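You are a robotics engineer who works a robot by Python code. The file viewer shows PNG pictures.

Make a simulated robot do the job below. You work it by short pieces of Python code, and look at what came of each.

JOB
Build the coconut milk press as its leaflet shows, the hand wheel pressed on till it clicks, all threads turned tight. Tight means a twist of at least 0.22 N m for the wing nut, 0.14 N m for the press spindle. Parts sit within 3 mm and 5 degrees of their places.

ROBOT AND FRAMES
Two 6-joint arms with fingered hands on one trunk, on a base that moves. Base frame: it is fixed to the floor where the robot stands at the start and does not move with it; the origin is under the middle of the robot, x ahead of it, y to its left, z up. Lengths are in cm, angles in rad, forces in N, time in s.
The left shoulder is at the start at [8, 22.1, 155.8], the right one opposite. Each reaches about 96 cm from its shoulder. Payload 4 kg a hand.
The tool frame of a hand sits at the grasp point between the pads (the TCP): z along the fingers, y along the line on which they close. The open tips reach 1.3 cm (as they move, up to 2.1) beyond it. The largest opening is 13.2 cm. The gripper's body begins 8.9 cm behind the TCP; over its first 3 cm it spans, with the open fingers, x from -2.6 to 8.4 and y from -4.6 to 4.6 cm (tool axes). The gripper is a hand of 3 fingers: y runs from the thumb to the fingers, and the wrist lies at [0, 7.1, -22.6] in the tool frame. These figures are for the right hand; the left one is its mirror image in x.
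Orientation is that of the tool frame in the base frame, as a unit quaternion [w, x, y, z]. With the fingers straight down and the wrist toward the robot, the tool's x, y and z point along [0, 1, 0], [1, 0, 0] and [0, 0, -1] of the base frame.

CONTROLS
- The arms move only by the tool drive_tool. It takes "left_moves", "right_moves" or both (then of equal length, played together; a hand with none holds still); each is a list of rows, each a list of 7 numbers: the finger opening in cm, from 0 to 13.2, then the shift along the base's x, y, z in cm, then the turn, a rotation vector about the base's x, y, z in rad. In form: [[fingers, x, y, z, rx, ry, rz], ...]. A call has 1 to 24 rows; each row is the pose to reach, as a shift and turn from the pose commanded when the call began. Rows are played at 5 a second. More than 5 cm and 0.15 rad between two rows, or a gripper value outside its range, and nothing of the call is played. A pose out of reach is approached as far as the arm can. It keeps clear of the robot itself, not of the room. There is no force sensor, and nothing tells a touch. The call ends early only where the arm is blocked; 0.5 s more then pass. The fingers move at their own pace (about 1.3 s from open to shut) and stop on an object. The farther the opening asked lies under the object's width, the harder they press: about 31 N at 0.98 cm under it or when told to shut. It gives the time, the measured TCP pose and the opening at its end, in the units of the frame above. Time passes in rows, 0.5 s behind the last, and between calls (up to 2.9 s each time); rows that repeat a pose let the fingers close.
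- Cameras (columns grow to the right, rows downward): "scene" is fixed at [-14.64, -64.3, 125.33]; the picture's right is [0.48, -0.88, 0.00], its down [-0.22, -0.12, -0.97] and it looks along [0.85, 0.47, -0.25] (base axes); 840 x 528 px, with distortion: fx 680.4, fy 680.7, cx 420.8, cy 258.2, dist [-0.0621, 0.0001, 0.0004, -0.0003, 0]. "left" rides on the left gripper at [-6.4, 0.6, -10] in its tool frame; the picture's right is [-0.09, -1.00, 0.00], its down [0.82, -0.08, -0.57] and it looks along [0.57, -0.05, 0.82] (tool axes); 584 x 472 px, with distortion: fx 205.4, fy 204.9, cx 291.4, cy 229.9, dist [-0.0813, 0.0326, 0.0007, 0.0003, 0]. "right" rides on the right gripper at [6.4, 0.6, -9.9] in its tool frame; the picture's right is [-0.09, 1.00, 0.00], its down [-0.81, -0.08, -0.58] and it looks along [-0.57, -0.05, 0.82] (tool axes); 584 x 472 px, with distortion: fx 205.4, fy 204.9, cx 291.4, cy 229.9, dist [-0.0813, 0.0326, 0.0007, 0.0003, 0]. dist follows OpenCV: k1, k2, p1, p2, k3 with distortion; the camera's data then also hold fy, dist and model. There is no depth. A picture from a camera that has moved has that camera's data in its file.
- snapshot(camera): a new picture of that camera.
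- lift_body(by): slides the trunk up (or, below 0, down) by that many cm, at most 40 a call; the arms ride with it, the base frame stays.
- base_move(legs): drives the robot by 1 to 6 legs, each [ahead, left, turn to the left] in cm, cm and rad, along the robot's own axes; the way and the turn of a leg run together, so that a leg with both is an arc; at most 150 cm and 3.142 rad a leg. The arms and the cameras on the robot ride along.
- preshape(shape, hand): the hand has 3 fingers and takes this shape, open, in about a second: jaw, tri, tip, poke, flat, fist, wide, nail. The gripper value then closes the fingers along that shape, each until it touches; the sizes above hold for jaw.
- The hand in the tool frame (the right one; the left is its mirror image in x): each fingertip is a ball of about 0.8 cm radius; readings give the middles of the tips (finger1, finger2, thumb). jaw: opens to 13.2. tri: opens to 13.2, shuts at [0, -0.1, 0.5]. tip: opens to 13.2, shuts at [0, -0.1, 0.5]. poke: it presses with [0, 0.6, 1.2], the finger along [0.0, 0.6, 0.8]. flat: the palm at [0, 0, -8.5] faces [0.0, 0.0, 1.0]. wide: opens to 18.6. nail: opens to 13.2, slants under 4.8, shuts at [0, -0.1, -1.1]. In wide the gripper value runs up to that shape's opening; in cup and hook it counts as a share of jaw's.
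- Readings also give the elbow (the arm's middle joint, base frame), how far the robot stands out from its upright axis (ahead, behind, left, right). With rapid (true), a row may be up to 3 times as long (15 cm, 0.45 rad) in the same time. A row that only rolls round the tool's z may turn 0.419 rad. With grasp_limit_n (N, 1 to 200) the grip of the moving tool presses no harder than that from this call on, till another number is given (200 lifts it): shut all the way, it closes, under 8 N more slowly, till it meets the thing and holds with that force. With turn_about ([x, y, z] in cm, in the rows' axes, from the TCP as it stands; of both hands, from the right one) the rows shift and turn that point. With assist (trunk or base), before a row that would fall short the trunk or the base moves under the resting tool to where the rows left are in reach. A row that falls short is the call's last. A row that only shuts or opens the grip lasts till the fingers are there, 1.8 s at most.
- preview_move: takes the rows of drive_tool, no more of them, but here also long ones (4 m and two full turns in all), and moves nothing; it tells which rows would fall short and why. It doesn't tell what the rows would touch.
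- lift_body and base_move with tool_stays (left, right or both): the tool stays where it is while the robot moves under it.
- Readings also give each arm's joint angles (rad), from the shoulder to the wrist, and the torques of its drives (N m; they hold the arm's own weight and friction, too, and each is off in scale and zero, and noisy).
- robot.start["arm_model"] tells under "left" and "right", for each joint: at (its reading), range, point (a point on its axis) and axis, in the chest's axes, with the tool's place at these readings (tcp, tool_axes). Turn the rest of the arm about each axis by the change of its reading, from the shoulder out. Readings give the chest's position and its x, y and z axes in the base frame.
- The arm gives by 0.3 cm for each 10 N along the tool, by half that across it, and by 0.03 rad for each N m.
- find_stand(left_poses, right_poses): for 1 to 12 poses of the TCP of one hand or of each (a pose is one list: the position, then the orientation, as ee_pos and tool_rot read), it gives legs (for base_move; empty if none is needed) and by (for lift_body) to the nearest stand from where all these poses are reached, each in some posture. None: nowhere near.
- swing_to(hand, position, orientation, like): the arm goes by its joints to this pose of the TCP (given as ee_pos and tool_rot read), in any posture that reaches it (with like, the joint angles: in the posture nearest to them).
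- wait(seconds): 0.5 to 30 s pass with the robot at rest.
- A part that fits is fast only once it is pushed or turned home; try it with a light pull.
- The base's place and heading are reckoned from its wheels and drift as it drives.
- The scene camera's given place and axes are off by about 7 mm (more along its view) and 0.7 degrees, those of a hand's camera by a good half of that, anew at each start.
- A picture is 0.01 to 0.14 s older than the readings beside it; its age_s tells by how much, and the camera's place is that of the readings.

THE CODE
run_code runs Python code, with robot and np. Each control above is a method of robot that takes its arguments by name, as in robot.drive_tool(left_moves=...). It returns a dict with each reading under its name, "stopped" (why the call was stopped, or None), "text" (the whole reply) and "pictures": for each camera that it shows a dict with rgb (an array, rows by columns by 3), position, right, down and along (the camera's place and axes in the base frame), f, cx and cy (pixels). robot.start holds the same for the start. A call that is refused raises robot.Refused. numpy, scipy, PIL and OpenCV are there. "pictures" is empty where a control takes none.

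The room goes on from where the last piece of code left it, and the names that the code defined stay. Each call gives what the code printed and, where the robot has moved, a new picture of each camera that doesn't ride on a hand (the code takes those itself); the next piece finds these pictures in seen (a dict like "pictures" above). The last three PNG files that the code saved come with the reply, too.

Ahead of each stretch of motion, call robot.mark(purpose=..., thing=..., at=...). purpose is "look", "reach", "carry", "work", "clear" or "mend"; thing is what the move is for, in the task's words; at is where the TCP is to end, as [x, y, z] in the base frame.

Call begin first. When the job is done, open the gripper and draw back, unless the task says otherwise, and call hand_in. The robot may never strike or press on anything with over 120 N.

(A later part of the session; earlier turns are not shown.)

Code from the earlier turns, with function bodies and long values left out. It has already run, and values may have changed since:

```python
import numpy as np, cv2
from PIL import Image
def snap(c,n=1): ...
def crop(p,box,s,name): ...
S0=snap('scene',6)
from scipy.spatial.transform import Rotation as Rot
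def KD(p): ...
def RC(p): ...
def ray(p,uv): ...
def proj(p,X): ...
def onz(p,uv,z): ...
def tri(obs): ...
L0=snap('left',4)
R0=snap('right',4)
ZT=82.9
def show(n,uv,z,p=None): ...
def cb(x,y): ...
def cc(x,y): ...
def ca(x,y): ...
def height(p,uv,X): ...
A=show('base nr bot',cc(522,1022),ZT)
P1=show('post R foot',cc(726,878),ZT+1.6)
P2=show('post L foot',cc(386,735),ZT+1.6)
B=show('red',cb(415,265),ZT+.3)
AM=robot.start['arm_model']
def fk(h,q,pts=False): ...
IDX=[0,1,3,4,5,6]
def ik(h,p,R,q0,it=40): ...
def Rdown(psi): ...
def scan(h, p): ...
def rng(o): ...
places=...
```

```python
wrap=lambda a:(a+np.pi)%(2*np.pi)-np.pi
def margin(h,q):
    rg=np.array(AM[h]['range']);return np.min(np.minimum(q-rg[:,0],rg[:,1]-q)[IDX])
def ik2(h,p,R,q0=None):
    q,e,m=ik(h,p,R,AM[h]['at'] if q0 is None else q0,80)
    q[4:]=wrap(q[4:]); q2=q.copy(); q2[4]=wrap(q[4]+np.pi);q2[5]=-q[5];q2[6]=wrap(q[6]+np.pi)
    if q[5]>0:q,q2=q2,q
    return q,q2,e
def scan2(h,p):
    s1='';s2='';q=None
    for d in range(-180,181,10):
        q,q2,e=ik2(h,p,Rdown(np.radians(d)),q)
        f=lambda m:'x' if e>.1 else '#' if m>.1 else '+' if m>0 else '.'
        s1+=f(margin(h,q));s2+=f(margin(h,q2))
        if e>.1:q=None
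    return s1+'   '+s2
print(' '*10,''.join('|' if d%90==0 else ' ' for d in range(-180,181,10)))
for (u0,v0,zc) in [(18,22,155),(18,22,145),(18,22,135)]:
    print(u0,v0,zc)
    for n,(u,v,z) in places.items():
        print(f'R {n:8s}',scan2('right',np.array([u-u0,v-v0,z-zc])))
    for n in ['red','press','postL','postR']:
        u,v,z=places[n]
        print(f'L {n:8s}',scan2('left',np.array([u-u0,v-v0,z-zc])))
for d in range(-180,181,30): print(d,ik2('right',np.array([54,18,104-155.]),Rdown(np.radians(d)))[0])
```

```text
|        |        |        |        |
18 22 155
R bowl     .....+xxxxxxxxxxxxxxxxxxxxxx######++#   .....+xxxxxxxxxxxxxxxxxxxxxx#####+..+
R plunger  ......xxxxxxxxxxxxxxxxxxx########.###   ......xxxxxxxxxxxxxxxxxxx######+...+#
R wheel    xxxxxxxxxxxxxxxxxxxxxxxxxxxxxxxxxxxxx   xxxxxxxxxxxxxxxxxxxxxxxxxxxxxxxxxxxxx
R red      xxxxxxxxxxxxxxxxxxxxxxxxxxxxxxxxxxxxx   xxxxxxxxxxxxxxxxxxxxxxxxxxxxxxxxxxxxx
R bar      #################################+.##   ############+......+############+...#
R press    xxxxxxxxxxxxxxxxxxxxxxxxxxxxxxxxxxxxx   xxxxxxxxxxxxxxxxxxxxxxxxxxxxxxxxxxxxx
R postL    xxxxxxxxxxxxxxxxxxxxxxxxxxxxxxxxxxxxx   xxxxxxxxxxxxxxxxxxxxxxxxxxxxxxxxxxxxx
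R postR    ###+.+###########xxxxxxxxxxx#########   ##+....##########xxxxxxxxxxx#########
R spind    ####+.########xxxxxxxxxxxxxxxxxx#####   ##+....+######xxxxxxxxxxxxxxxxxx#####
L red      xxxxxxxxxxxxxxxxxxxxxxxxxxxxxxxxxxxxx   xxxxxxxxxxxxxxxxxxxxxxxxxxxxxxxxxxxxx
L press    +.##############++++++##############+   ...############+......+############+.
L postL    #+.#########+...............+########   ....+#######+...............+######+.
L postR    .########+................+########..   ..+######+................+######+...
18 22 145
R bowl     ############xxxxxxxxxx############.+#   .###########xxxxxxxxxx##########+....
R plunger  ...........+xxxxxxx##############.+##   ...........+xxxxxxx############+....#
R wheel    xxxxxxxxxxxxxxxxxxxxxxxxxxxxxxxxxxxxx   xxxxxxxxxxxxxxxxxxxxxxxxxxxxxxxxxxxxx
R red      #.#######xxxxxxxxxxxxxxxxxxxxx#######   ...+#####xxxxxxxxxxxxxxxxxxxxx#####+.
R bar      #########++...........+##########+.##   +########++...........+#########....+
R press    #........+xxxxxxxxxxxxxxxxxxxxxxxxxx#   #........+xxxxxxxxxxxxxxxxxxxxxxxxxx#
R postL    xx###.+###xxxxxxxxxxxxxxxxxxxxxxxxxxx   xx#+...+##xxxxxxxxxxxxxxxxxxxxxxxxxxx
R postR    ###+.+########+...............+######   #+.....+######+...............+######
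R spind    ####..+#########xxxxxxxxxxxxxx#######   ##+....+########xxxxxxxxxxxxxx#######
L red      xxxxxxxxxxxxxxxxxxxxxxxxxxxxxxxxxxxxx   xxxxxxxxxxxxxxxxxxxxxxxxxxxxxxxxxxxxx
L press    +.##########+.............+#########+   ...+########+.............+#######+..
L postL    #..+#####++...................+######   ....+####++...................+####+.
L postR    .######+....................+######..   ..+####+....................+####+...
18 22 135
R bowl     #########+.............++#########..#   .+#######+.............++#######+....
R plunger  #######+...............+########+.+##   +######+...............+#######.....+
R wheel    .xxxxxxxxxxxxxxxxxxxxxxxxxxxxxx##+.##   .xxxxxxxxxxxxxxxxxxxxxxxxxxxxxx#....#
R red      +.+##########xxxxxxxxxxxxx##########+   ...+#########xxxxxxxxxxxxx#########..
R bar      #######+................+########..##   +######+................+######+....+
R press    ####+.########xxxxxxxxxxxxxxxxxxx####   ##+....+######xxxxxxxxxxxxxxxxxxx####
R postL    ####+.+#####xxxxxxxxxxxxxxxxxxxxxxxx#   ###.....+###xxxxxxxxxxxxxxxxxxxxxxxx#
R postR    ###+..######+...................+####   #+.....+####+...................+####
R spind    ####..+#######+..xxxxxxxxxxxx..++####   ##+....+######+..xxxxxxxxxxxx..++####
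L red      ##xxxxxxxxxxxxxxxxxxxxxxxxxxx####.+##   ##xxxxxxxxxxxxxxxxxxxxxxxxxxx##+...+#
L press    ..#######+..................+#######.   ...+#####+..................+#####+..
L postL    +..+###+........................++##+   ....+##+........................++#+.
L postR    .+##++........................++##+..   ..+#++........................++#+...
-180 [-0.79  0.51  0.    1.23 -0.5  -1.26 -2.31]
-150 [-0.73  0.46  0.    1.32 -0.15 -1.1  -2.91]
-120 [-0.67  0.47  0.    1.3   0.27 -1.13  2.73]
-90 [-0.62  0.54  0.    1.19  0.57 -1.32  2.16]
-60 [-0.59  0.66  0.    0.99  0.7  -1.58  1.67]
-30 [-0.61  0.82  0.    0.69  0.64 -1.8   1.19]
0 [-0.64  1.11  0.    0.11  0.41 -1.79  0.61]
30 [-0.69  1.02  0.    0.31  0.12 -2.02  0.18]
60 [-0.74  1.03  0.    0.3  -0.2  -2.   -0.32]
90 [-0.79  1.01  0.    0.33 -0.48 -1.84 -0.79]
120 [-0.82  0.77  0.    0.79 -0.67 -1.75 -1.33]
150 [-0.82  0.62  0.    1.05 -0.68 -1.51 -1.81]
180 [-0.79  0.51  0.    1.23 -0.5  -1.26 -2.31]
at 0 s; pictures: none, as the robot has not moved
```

```python
from scipy.spatial.transform import Slerp
from scipy.ndimage import gaussian_filter1d
TH=np.radians(-18)
EU=np.array([np.cos(TH),np.sin(TH),0]);EV=np.array([-np.sin(TH),np.cos(TH),0]);EZ=np.array([0,0,1.])
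def T(u,v,z): return u*EU+v*EV+z*EZ
def UV(X): X=np.array(X); return np.array([X@EU,X@EV,X[2]])
def RT(deg): return Rdown(np.radians(deg)+TH)
def q2R(q): return Rot.from_quat([q[1],q[2],q[3],q[0]]).as_matrix()
st=dict(robot.start)
def pose(h,s=None):
    s=s or st; return np.array(s[h+'_ee_pos'],float),q2R(s[h+'_tool_rot'])
def yaw(R): return np.degrees(wrap(np.arctan2(R[1,1],R[0,1])-TH))
cmd={h:[*pose(h),13.2] for h in ('left','right')}
def sync(h): cmd[h][0],cmd[h][1]=pose(h)
def upd(r):
    global st
    st={**st,**{k:v for k,v in r.items() if k!='pictures'}}
    if r.get('stopped'): print('STOPPED:',r['stopped']); print(r['text'][:600])
    return r
def rep(h='right'):
    p,R=pose(h); e=Rot.from_matrix(R@cmd[h][1].T).as_rotvec()
    print(h,'t',st['t'],'uvz',UV(p),'yaw %.1f'%yaw(R),'err',UV(p-cmd[h][0]),'roterr(deg)',np.degrees(UV(e)),'open',st[h+'_opening'],'q',np.array(st[h+'_joint angles']))
def plan(h,wps,dp=4.0,dr=.13,sm=.8,n=None,start=None):
    # wps: (pos,R,opening[,step cm]); returns list of poses
    c=start or cmd[h]
    P=[np.array(c[0])];Rs=[c[1]];G=[c[2]];ts=[0]
    for w in wps:
        p=P[-1] if w[0] is None else np.array(w[0],float);R=Rs[-1] if w[1] is None else w[1];g=G[-1] if w[2] is None else w[2]
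        d=max(np.linalg.norm(p-P[-1])/(w[3] if len(w)>3 else dp),Rot.from_matrix(R@Rs[-1].T).magnitude()/dr,.3)
        P.append(p);Rs.append(R);G.append(g);ts.append(ts[-1]+d)
    ts=np.array(ts);k=20;pad=2*sm
    tt=np.linspace(-pad,ts[-1]+pad,int((ts[-1]+2*pad)*k)+2);tc=np.clip(tt,0,ts[-1])
    Pp=np.array([np.interp(tc,ts,np.array(P)[:,i]) for i in range(3)]).T
    Q=Slerp(ts,Rot.from_matrix(Rs))(tc).as_quat()
    for i in range(1,len(Q)):
        if Q[i]@Q[i-1]<0:Q[i]*=-1
    Gg=np.interp(tc,ts,G)
    if sm>0:
        f=lambda A:gaussian_filter1d(A,sm*k,axis=0,mode='nearest',truncate=2)
        Pp,Q=f(Pp),f(Q)
    N=n or max(1,int(np.ceil(ts[-1]+pad)))
    idx=np.interp(np.linspace(-pad/2,ts[-1]+pad/2,N+1)[1:],tt,np.arange(len(tt))).round().astype(int)
    out=[(Pp[i],Rot.from_quat(Q[i]).as_matrix(),round(float(Gg[i]),2)) for i in idx]
    out[-1]=(P[-1],Rs[-1],G[-1]); return out
def torows(h,ps):
    p0,R0=cmd[h][:2]
    return [[float(g),*map(float,p-p0),*map(float,Rot.from_matrix(R@R0.T).as_rotvec())] for p,R,g in ps]
def check(h,ps,chest=None):
    C=np.array(st['chest axes']).T;c=np.array(st['chest position'])
    if chest is not None: C,c=chest
    q=np.array(st[h+'_joint angles']);o=[]
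    for p,R,g in ps:
        q,e,m=ik(h,C.T@(p-c),C.T@R,q,60);o.append(m if e<.1 else -9)
    return np.array(o),q
def run(right=None,left=None,**kw):
    n=max(len(x) for x in (right,left) if x); r=None
    nch=int(np.ceil(n/24));sz=int(np.ceil(n/nch))
    for i in range(0,n,sz):
        a={};last={}
        for h,ps in (('right',right),('left',left)):
            if ps:
                ps=list(ps)+[ps[-1]]*(n-len(ps));a[h+'_moves']=torows(h,ps[i:i+sz]);last[h]=ps[i:i+sz][-1]
        r=upd(robot.drive_tool(**a,**kw))
        for h in last: cmd[h]=list(last[h])
        if r.get('stopped'):
            for h in last: sync(h)
            break
    return r
def mark(purpose,thing,at): robot.mark(purpose=purpose,thing=thing,at=[round(float(x),1) for x in at])
Rz=lambda a:Rot.from_rotvec([0,0,a]).as_matrix()
pr=plan('right',[([47,-58,97],Rdown(np.radians(45)),13.2),([52,-38,124],Rdown(np.radians(115)),13.2)])
RL=Rot.from_rotvec([0,-.35,0]).as_matrix()@Rdown(np.radians(-100))
pl=plan('left',[([62,24.5,99],Rdown(np.radians(-40)),13.2),([33,27,117],RL,13.2)],n=len(pr))
print(len(pr),check('right',pr),check('left',pl))
print(robot.preview_move(right_moves=torows('right',pr),left_moves=torows('left',pl))['text'])
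print(' '*10,''.join('|' if d%90==0 else ' ' for d in range(-180,181,10)))
for (u0,v0,zc) in [(20,23,138)]:
    for n,(u,v,z) in places.items():
        print(f'R {n:8s}',scan2('right',np.array([u-u0,v-v0,z-zc]))[:37])
```

```text
18 (array([0.23, 0.21, 0.21, 0.23, 0.25, 0.28, 0.31, 0.3 , 0.28, 0.26, 0.25, 0.23, 0.21, 0.19, 0.16, 0.13, 0.1 , 0.08]), array([ 0.23,  0.39,  0.  ,  2.07, -0.57, -1.92, -2.58])) (array([ 0.01, -0.02, -0.03, -0.04, -0.05, -0.04, -0.06, -0.09, -0.12, -0.12, -0.1 , -0.07, -0.02,  0.03,  0.09,  0.03, -0.06, -0.11]), array([-0.13, -0.47,  0.  ,  2.67, -0.75, -1.75, -1.81]))
left hand would fall short: row 3, 4, 5, 6, 7, 8, 9, 10, 11, 12, 13, 14, 15, 16, 17, 18 (row 3: joint 5 at its end (1 is at the shoulder); short by 0.5 cm and 0.105 rad; no clear posture reaches the last pose from here; it does with the base -7.1 cm ahead and 7.1 to the left; it does with the tool turned by [0.209, 0.157, 0.07] rad about the base axes; with assist the robot looks for a place from which the rows are in reach)
left fingertips at the last pose, as now bent (base frame): [[30.7, 20.1, 115.8], [32.9, 19.7, 116.6], [34.2, 34.6, 117.1]]
right fingertips at the last pose, as now bent (base frame): [[47.6, -31.6, 123.7], [49.8, -30.6, 123.7], [55.0, -44.6, 123.7]]
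           |        |        |        |        |
R bowl     #########++............+##########.+#
R plunger  #######+..............++########+.+##
R wheel    #xxxxxxxxxxxxxxxxxxxxxxxxxxxxxx##.+##
R red      +.############xxxxxxxxxxx###########+
R bar      #######+................+########..##
R press    ####+.#########xxxxxxxxxxxxxxxxx#####
R postL    ####+.+######xxxxxxxxxxxxxxxxxxxxx###
R postR    ###+..######+...................+####
R spind    ####..+######++.....xxxxxxx.....+####
at 0 s; pictures: scene
```

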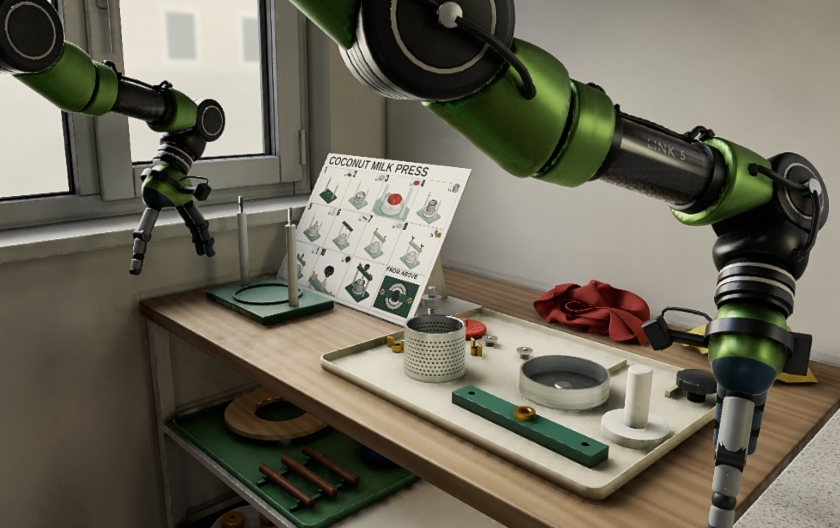

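```python
def chestT(): return np.array(st['chest axes']).T,np.array(st['chest position'])
def jpath(h,p,R,g=None,k=8):
    C,c=chestT();q0=np.array(st[h+'_joint angles'])
    q1,q2,e=ik2(h,C.T@(np.array(p)-c),C.T@R,q0)
    t0,_=fk(h,q0);off=cmd[h][0]-(C@t0+c);w=[]
    for s in np.linspace(0,1,k+1)[1:-1]:
        t,Rr=fk(h,q0+(q1-q0)*s);w.append((C@t+c+off*(1-s),C@Rr,g))
    print('q1',q1,e)
    return w+[(np.array(p,float),R,g)]
RL=Rot.from_rotvec([0,-.35,0]).as_matrix()@Rdown(np.radians(-90))
w=jpath('left',[32,24,112],RL)
pl=plan('left',w); print(len(pl))
pr=plan('right',[([47,-58,97],Rdown(np.radians(45)),13.2),([53,-38,122],Rdown(np.radians(115)),13.2)])
n=max(len(pl),len(pr))
pl=plan('left',w,n=n)
print([np.round(x[0],0) for x in pl[::2]])
print(len(pr),check('right',pr),check('left',pl))
print(robot.preview_move(right_moves=torows('right',pr+[pr[-1]]*(n-len(pr))),left_moves=torows('left',pl))['text'])
```

```text
q1 [-0.31 -0.51  0.    2.55 -0.8  -1.85 -1.44] 6.096356138302809e-05
16
[array([63., 24., 98.]), array([62., 23., 96.]), array([60., 21., 95.]), array([57., 20., 95.]), array([53., 20., 96.]), array([47., 20., 99.]), array([ 42.,  21., 103.]), array([ 37.,  22., 107.]), array([ 33.,  24., 111.])]
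18 (array([0.23, 0.21, 0.21, 0.23, 0.25, 0.28, 0.31, 0.31, 0.29, 0.28, 0.26, 0.25, 0.24, 0.22, 0.2 , 0.17, 0.15, 0.14]), array([ 0.22,  0.37,  0.  ,  2.02, -0.56, -1.87, -2.54])) (array([ 0.  , -0.01,  0.  ,  0.01,  0.02,  0.03,  0.04,  0.05,  0.07,  0.08,  0.09,  0.1 ,  0.11,  0.12,  0.14,  0.13,  0.05,  0.01]), array([-0.31, -0.51,  0.  ,  2.55, -0.8 , -1.85, -1.44]))
every row is in reach
left fingertips at the last pose, as now bent (base frame): [[30.9, 16.8, 111.2], [33.1, 16.8, 112.0], [32.0, 31.7, 111.7]]
right fingertips at the last pose, as now bent (base frame): [[48.6, -31.6, 121.7], [50.8, -30.6, 121.7], [56.0, -44.6, 121.7]]
at 0 s; pictures: scene
```

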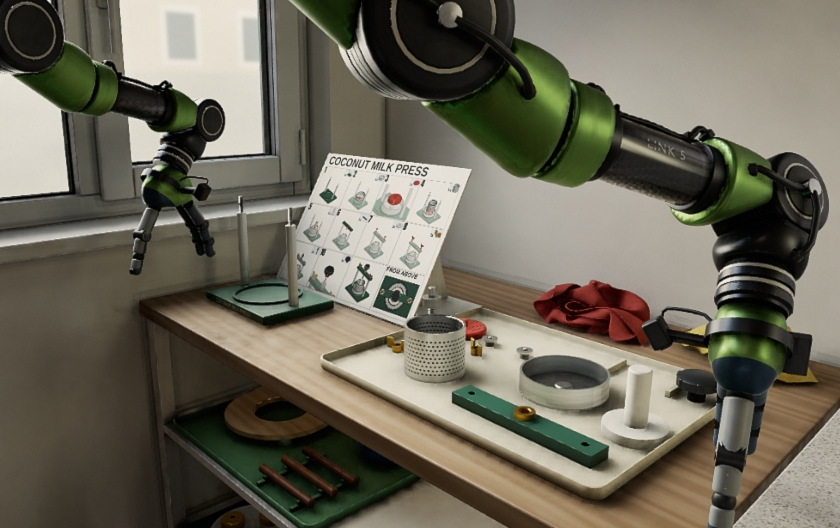

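```python
V={}  # stored views
V['S0']=S0;V['L0']=L0;V['R0']=R0
ST={'S0':dict(st)}
def grab(name,c,n=2):
    p=snap(c,n); 
    if c!='scene': p['tool']=pose(c)
    p['st']=dict(st); p['cam']=c; V[name]=p; return p
L0['tool']=pose('left');R0['tool']=pose('right');L0['cam']='left';R0['cam']='right';S0['cam']='scene';S0['st']=dict(st)
mark('reach','bowl',[53,-38,122])
run(right=pr,left=pl);rep('right');rep('left')
grab('S1','scene');grab('R1','right');grab('L1','left')
def leg(target,th):
    x,y,a=st['robot x, y, heading'];d=Rz(-a)[:2,:2]@(np.array(target[:2])-[x,y]);t=th-a
    M=np.array([[np.sin(t)/t,-(1-np.cos(t))/t],[(1-np.cos(t))/t,np.sin(t)/t]]) if abs(t)>1e-4 else np.eye(2)
    return [*map(float,np.linalg.solve(M,d)),float(t)]
mark('reach','bowl',T(73,-15,122))
r=upd(robot.base_move(legs=[leg(T(20,23,0),TH)]));print(r['text'])
sync('left');sync('right')
grab('S2','scene');p=grab('R2','right');q=grab('L2','left')
crop(p,(0,0,584,472),2,'a.png');crop(q,(0,0,584,472),2,'b.png')
```

```text
right t 4.9 uvz [ 61.98 -19.68 122.07] yaw 133.0 err [-0.16  0.08  0.07] roterr(deg) [-0.02  0.26 -0.04] open 13.17 q [ 0.22  0.36  0.    2.04 -0.56 -1.88 -2.54]
left t 4.9 uvz [ 22.88  32.95 112.01] yaw -72.2 err [-0.14  0.24  0.01] roterr(deg) [-0.42 -0.12 -0.19] open 13.21 q [-0.29 -0.53  0.    2.56 -0.79 -1.83 -1.45]
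t: 7.9
left_ee_pos: [64.93, 28.74, 112.0]
left_tool_rot: [0.03, 0.972, -0.159, 0.172]
left_opening: 13.21
left_shape: jaw
left_fingertips: [[-1.26, 7.33, 0.48], [1.14, 7.3, 0.51], [-0.06, -7.49, 0.42]]
left_joint angles: [-0.29, -0.532, 0.0, 2.56, -0.791, -1.826, -1.443]
left_joint torques: [0.11, -0.53, -0.2, 6.67, -0.57, 0.05, 0.54]
left_elbow: [28.49, 43.27, 121.88]
right_ee_pos: [65.32, -36.79, 122.32]
right_tool_rot: [-0.002, -0.057, 0.998, 0.001]
right_opening: 13.17
right_shape: jaw
right_fingertips: [[1.25, 7.46, 0.49], [-1.25, 7.41, 0.47], [0.0, -7.53, 0.4]]
right_joint angles: [0.222, 0.365, 0.0, 2.037, -0.562, -1.88, -2.546]
right_joint torques: [1.08, 15.43, 0.4, 6.63, -0.32, 0.38, -0.08]
right_elbow: [42.4, -16.24, 122.23]
trunk travel left (down, up): [-81.1, 2.9]
robot x, y, heading: [27.13, 15.96, -0.319]
stands out: [57.3, 29.0, 33.0, 46.2]
chest position: [27.33, 15.68, 155.94]
chest axes: [[0.9493, -0.3145, -0.0008], [0.3145, 0.9493, 0.0005], [0.0006, -0.0007, 1.0]]
at 8 s; pictures: scene, a.png, b.png
```

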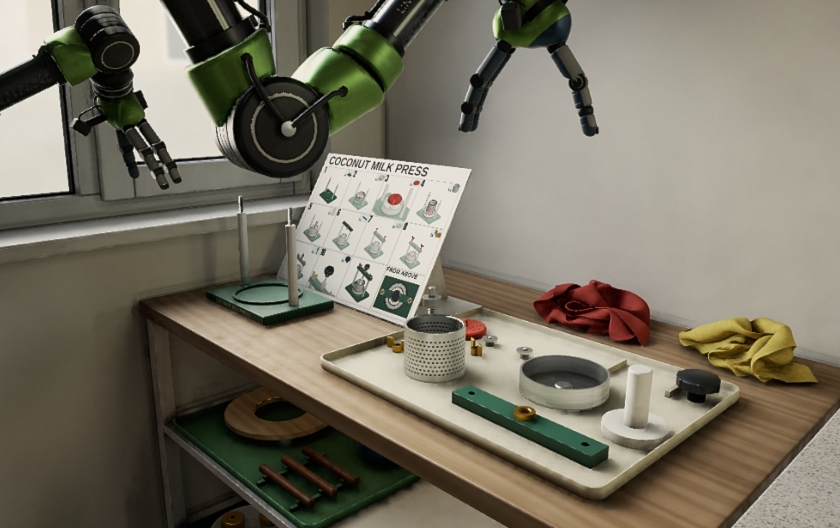

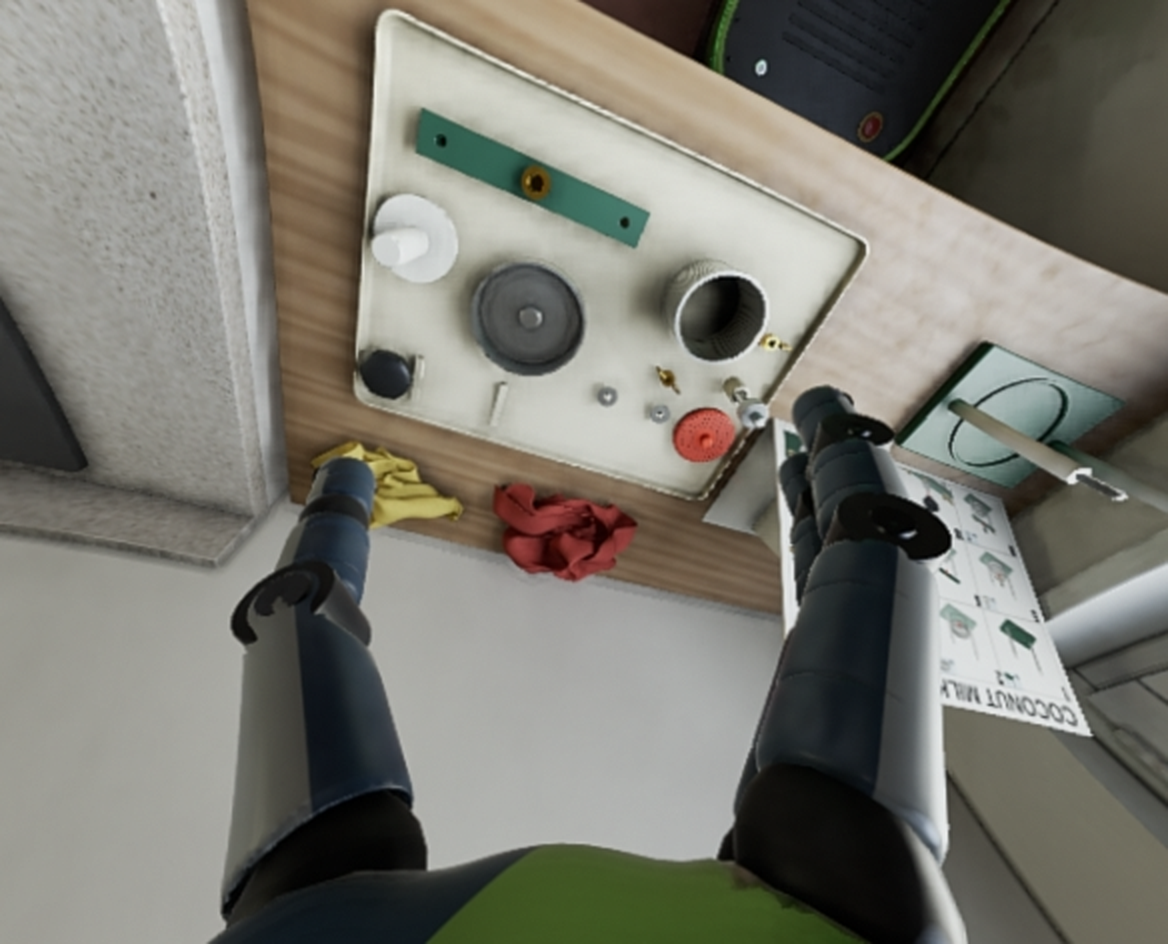

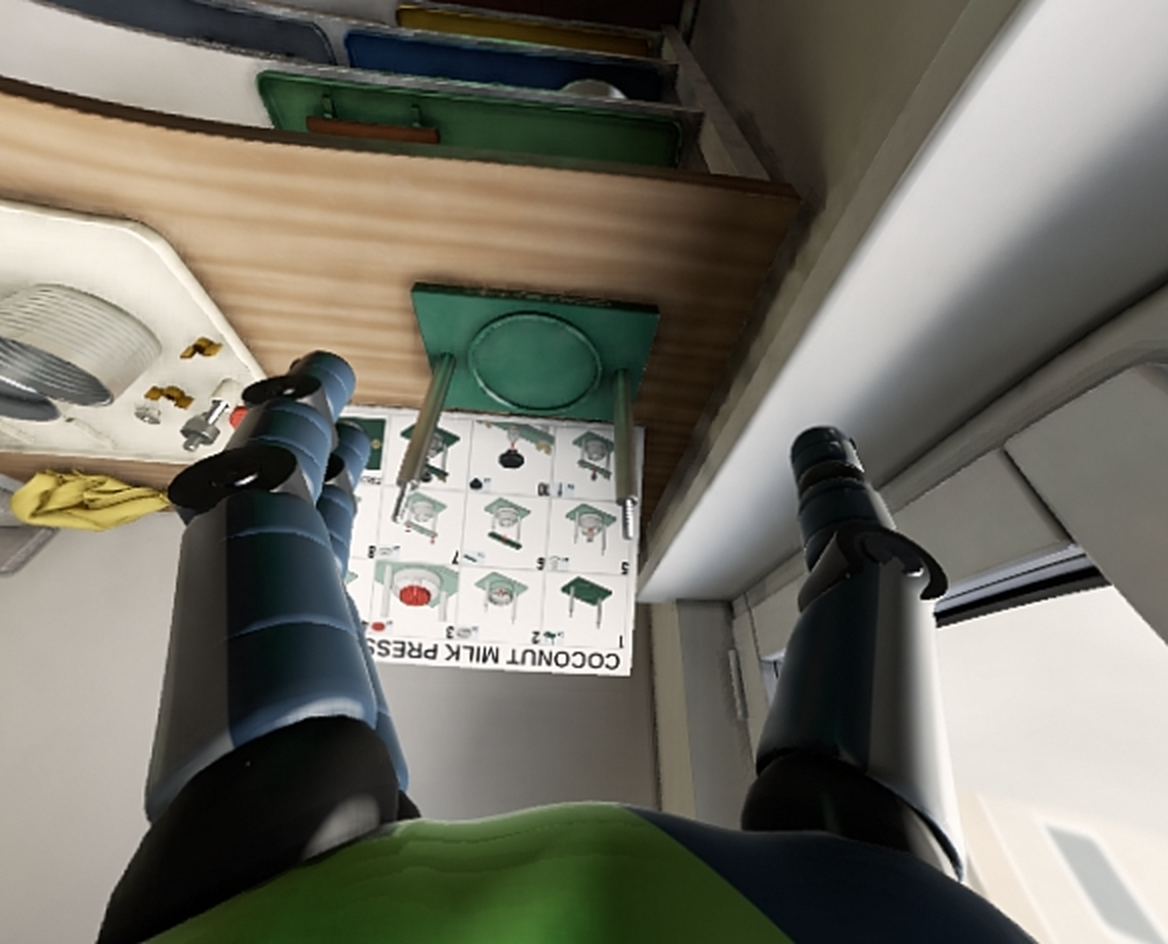

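```python
for z in (90,93,96,99):
    print(z,UV(onz(V['L2'],(321,297),z)),UV(onz(V['L2'],(500,18),z)),UV(onz(V['S2'],(0,248),z)),UV(onz(V['S2'],(150,228),z)))
im=Image.fromarray(V['L2']['rgb']).crop((165,195,335,345)).rotate(180).resize((1360,1200),Image.LANCZOS);im.save('a.png')
crop(V['R2'],(170,40,420,260),6,'b.png')
```

```text
90 [137.85  67.25  90.  ] [46.08 66.7  90.  ] [ 36.69 106.11  90.  ] [ 70.68 103.46  90.  ]
93 [128.12  65.16  93.  ] [45.8  64.68 93.  ] [34.08 91.52 93.  ] [65.19 89.1  93.  ]
96 [118.39  63.08  96.  ] [45.53 62.65 96.  ] [31.47 76.93 96.  ] [59.69 74.74 96.  ]
99 [108.66  61.    99.  ] [45.25 60.62 99.  ] [28.86 62.35 99.  ] [54.19 60.38 99.  ]
at 8 s; pictures: a.png, b.png
```

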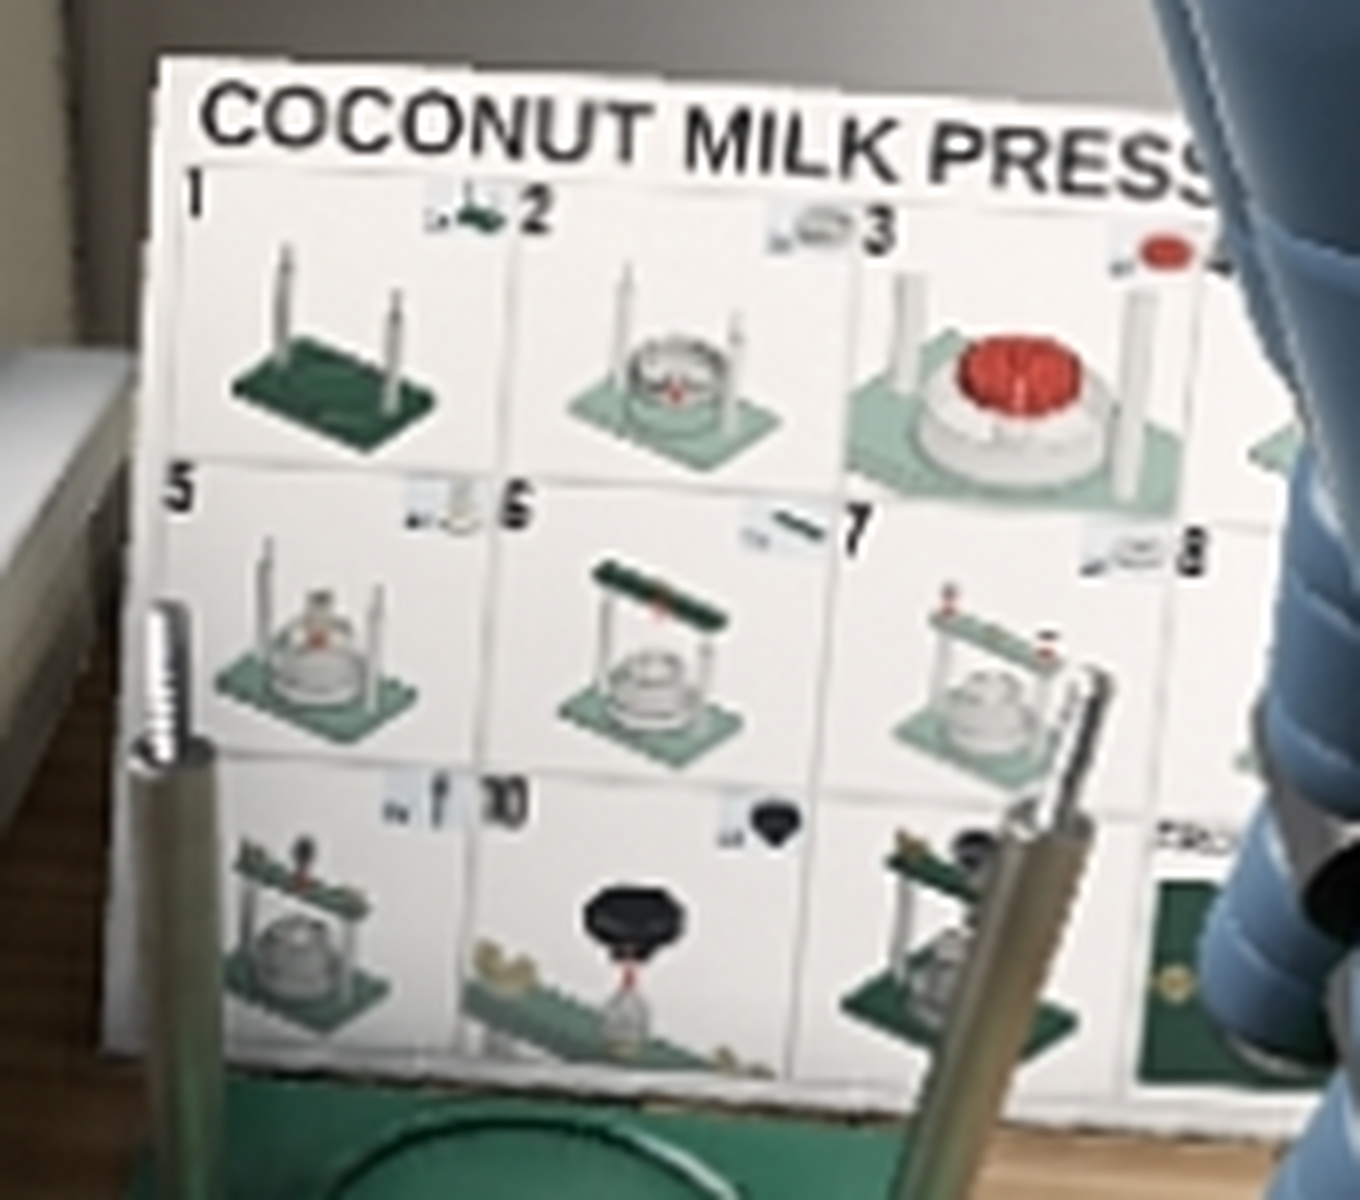

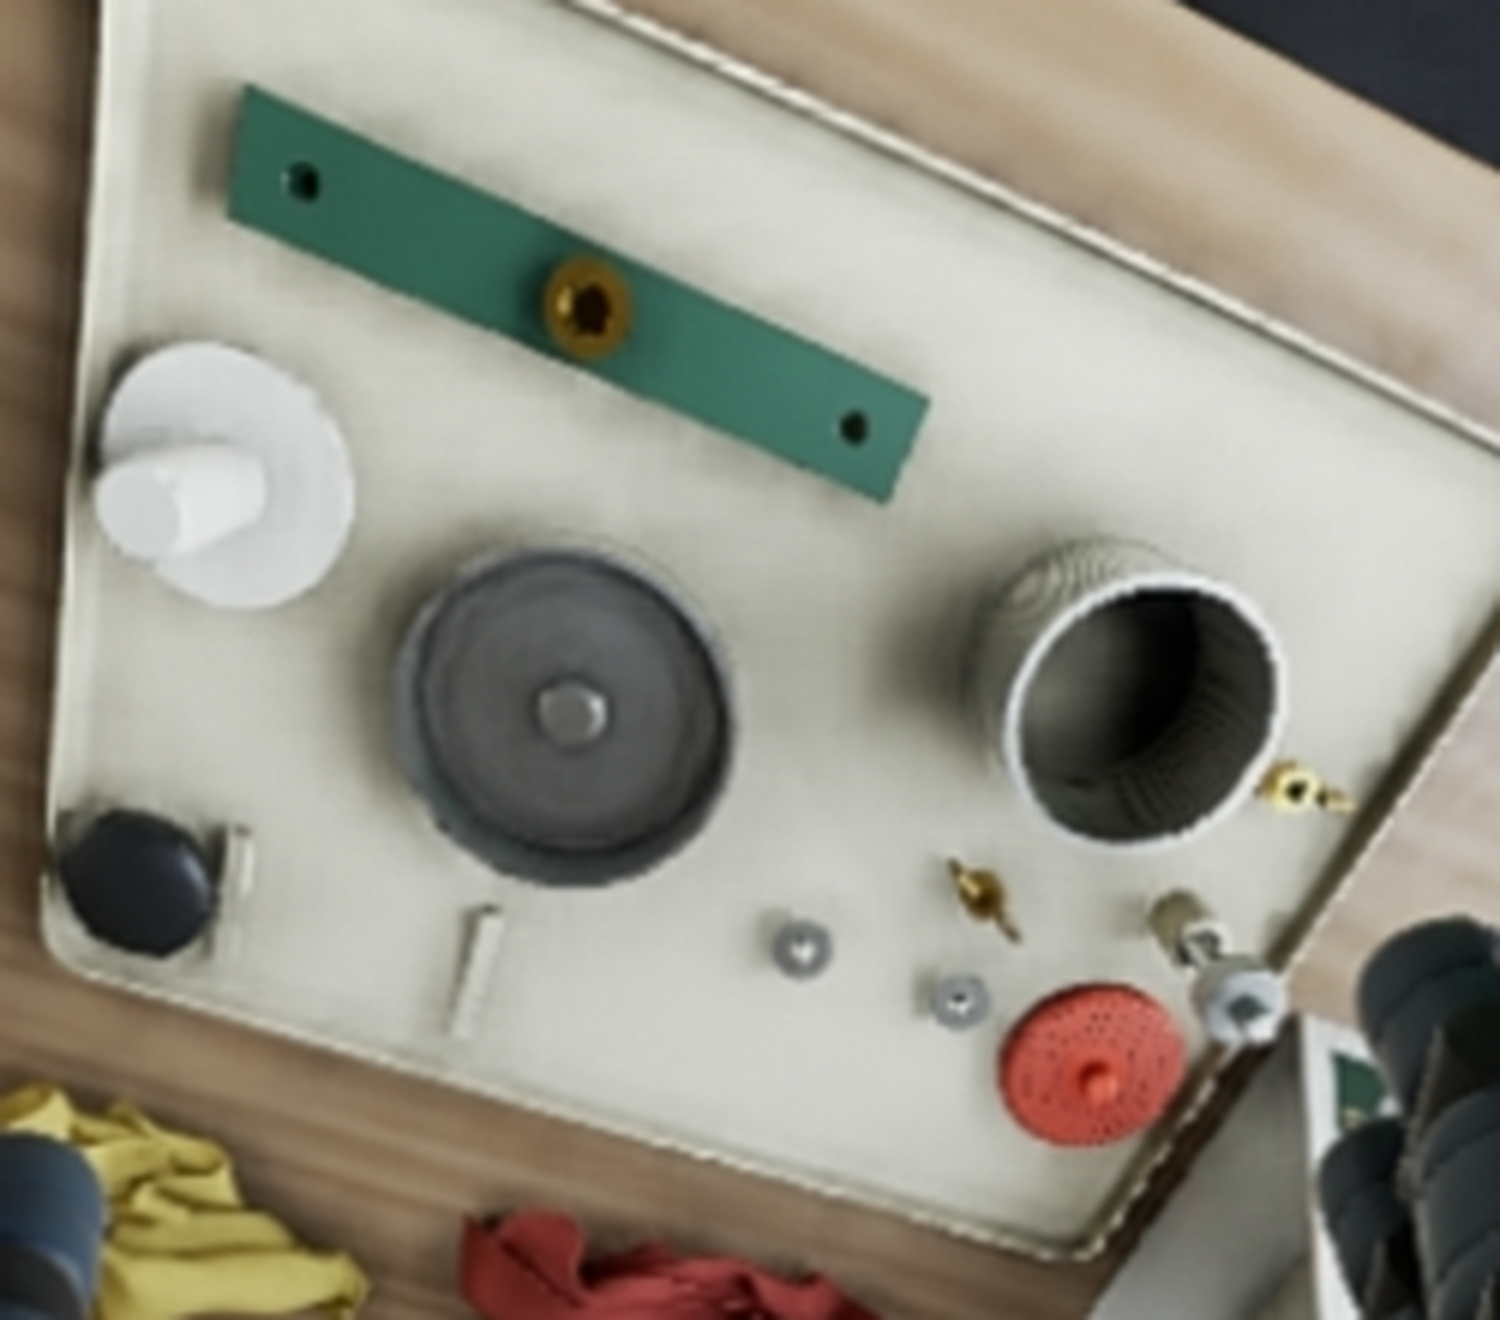

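```python
def cl(x,y): return (335-x/8-.5,345-y/8-.5)
def cr(x,y): return (170+x/6-.5,40+y/6-.5)
L2=V['L2'];R2=V['R2'];S2=V['S2']
print('studL top',UV(onz(L2,cl(165,608),103.3)),'studR top',UV(onz(L2,cl(1090,675),103.3)))
print('ring',UV(onz(L2,(267,180),84.8)),'corner',UV(onz(L2,(207.5,145),84.5)),UV(onz(L2,(329,156),84.5)))
print('leaf bl',UV(onz(L2,cl(105,1050),83)),'table corner',UV(onz(L2,(400,99),83)))
for n,a,b in [('bar h1',cr(853,427),cb(427,517)),('bar h2',cr(303,181),cb(904,731)),('boss',cr(588,308),cb(650,590)),('plunger',cr(138,505),cb(1137,416)),('washer2',cr(802,950),cb(650,333)),('washer1',cr(958,1002),cb(506,285)),('spindle',cr(1248,1008),cb(259,71)),('wheel',cr(138,885),cb(1372,442)),('basket',cr(1143,712),cb(274,228))]:
    X,e=tri([(R2,a),(S2,b)]);print(n,UV(X),e)
X,e=tri([(L2,cl(1090,675)),(S2,cc(698,196)),(R2,(561,248))]);print('studR',UV(X),e)
X,e=tri([(L2,cl(165,608)),(S2,cc(350,113))]);print('studL',UV(X),e)
crop(V['L2'],(290,0,584,320),4,'a.png');crop(S2,(0,130,420,340),3.6,'b.png')
```

```text
studL top [ 77.85  53.3  103.3 ] studR top [ 77.78  32.22 103.3 ]
ring [74.16 42.84 84.8 ] corner [66.72 31.51 84.5 ] [66.91 54.95 84.5 ]
leaf bl [86.07 57.3  83.  ] table corner [55.94 64.27 83.  ]
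bar h1 [ 68.41 -10.78  85.41] [array([ 5.6, -2.3]), array([8.9, 0.9])]
bar h2 [ 67.56 -29.07  86.02] [array([ 6. , -2.7]), array([10.5, -1.5])]
boss [ 67.97 -19.99  86.58] [array([ 5.8, -2.6]), array([ 9.6, -0.3])]
plunger [ 76.47 -30.32  93.16] [array([ 6.6, -2.9]), array([10. , -3.5])]
washer2 [87.14 -5.2  84.99] [array([ 5.3, -2.1]), array([ 9.1, -0.6])]
washer1 [87.5   2.27 84.57] [array([ 5.2, -1.7]), array([8.5, 0.3])]
spindle [80.62  9.36 92.94] [array([ 6.3, -1.3]), array([7.9, 2. ])]
wheel [ 91.19 -30.99  88.18] [array([ 5.5, -2.9]), array([ 9.5, -4.5])]
basket [72.89  0.94 90.75] [array([ 5.5, -1.6]), array([7.1, 1.7])]
studR [ 71.58  35.57 105.23] [array([ 6.2, -5.2]), array([ 9.5, -7.1]), array([ 8.4, -7.1])]
studL [ 69.5   51.97 105.66] [array([ 1.1, -9.4]), array([ 2.5, -6.5])]
at 8 s; pictures: a.png, b.png
```

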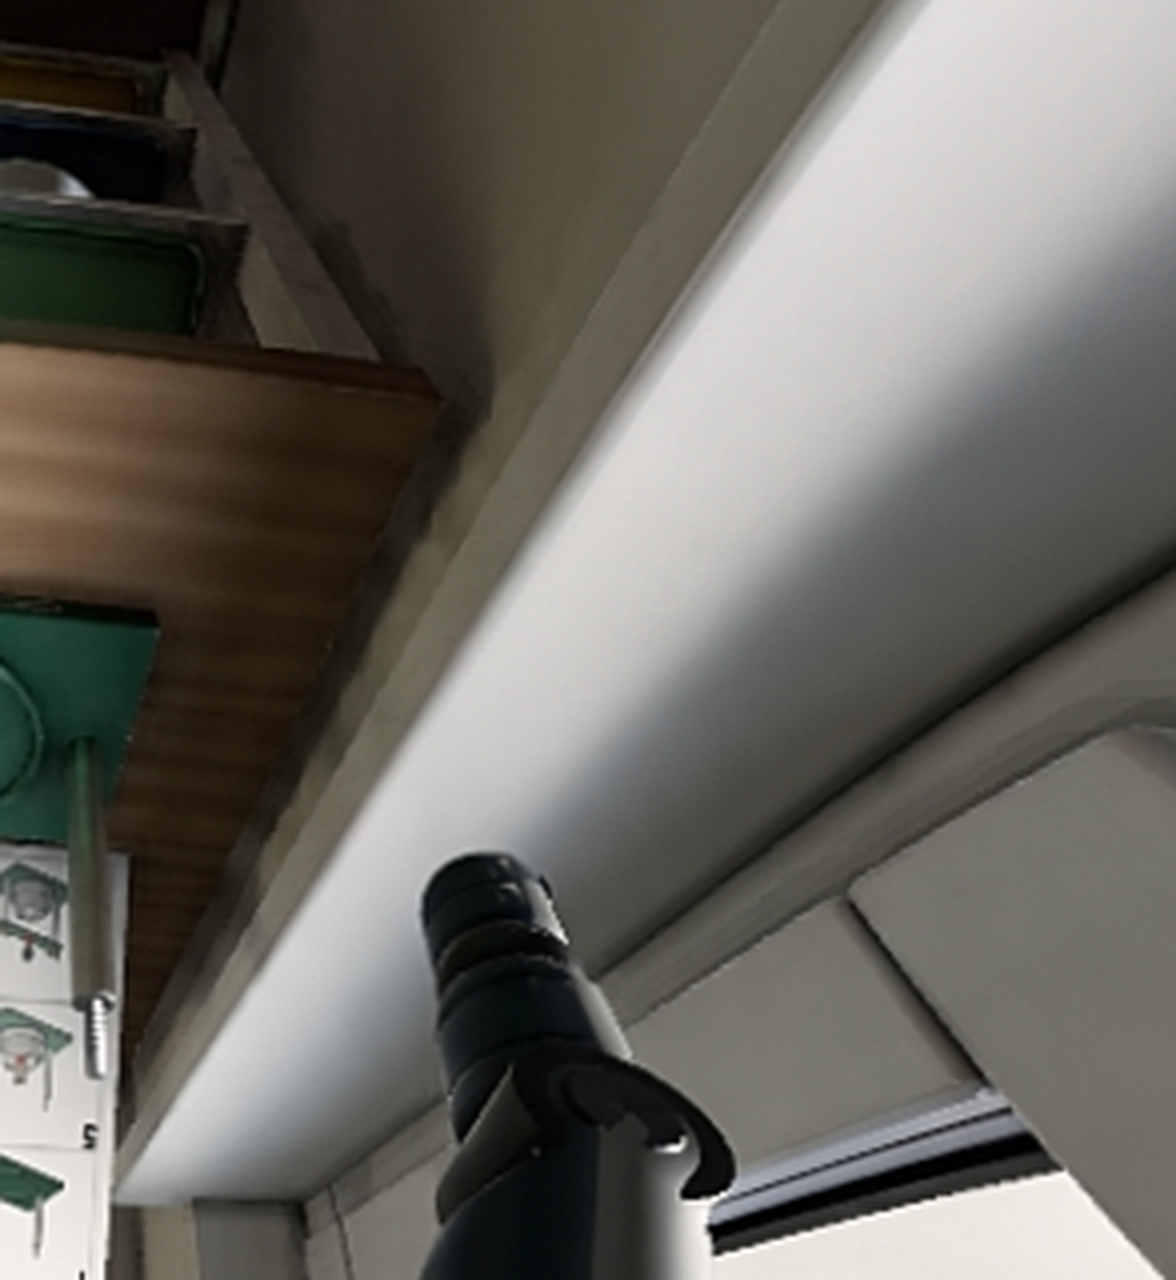

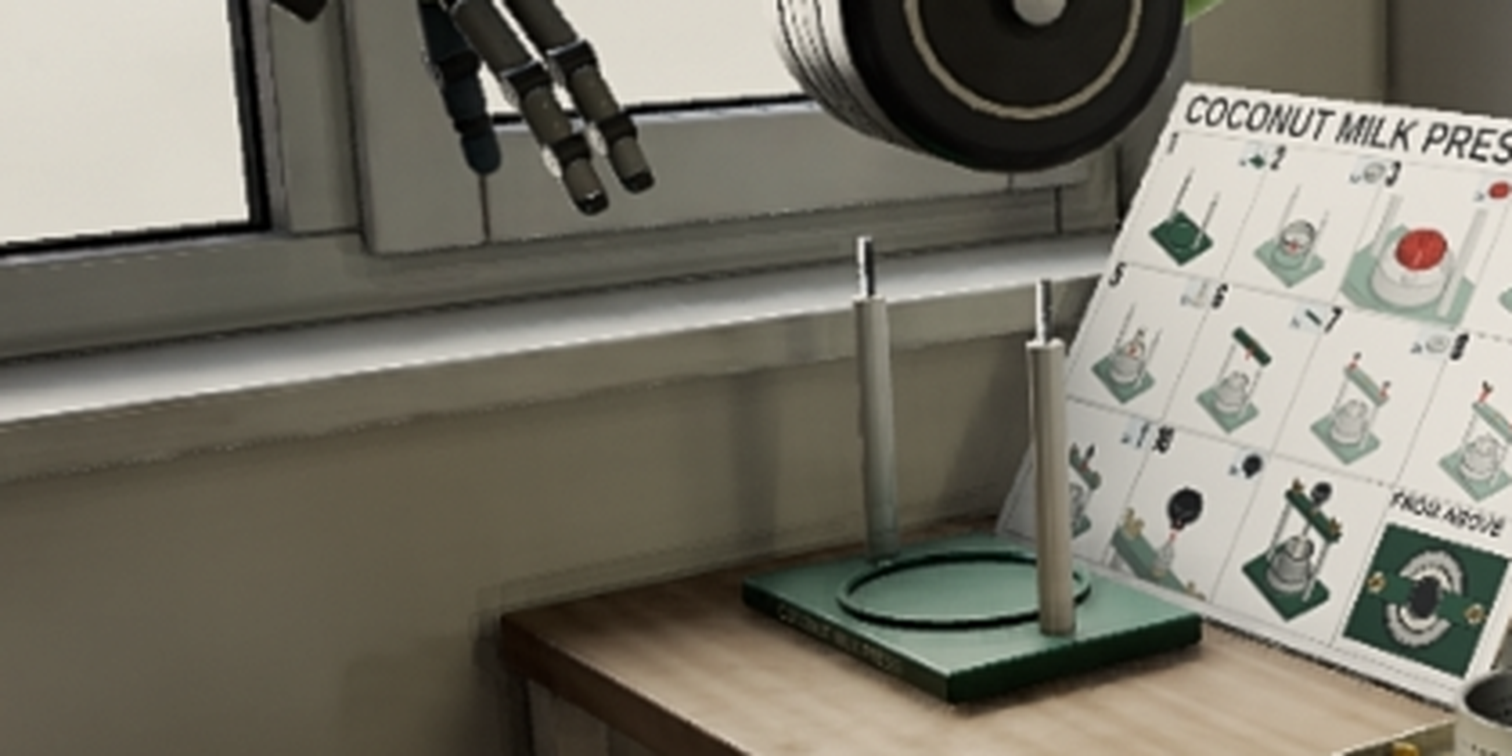

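```python
mark('reach','bowl',pose('right')[0]-[0,0,16])
r=upd(robot.lift_body(by=-16));print(r['text'])
sync('left');sync('right')
grab('S3','scene');p=grab('R3','right');q=grab('L3','left')
crop(p,(0,0,584,472),2.5,'a.png');crop(q,(0,0,584,472),2.5,'b.png')
```

```text
t: 10.6
left_ee_pos: [64.92, 28.92, 96.13]
left_tool_rot: [0.031, 0.972, -0.159, 0.172]
left_opening: 13.21
left_shape: jaw
left_fingertips: [[-1.26, 7.33, 0.48], [1.14, 7.3, 0.51], [-0.06, -7.49, 0.42]]
left_joint angles: [-0.291, -0.532, 0.0, 2.562, -0.791, -1.827, -1.445]
left_joint torques: [-0.21, -1.23, -0.23, 6.63, -0.48, 0.13, 0.62]
left_elbow: [28.59, 43.47, 105.31]
right_ee_pos: [65.35, -36.62, 106.22]
right_tool_rot: [-0.002, -0.057, 0.998, 0.001]
right_opening: 13.17
right_shape: jaw
right_fingertips: [[1.25, 7.46, 0.49], [-1.25, 7.41, 0.47], [0.0, -7.53, 0.4]]
right_joint angles: [0.222, 0.367, 0.0, 2.037, -0.562, -1.88, -2.546]
right_joint torques: [1.11, 14.93, 0.26, 7.33, -0.35, 0.27, -0.11]
right_elbow: [42.25, -16.3, 106.33]
trunk travel left (down, up): [-65.1, 18.9]
robot x, y, heading: [27.13, 15.96, -0.319]
stands out: [57.4, 29.0, 33.1, 46.1]
chest position: [27.25, 15.88, 139.71]
chest axes: [[0.9493, -0.3145, -0.0013], [0.3145, 0.9493, 0.0002], [0.0011, -0.0006, 1.0]]
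at 11 s; pictures: scene, a.png, b.png
```

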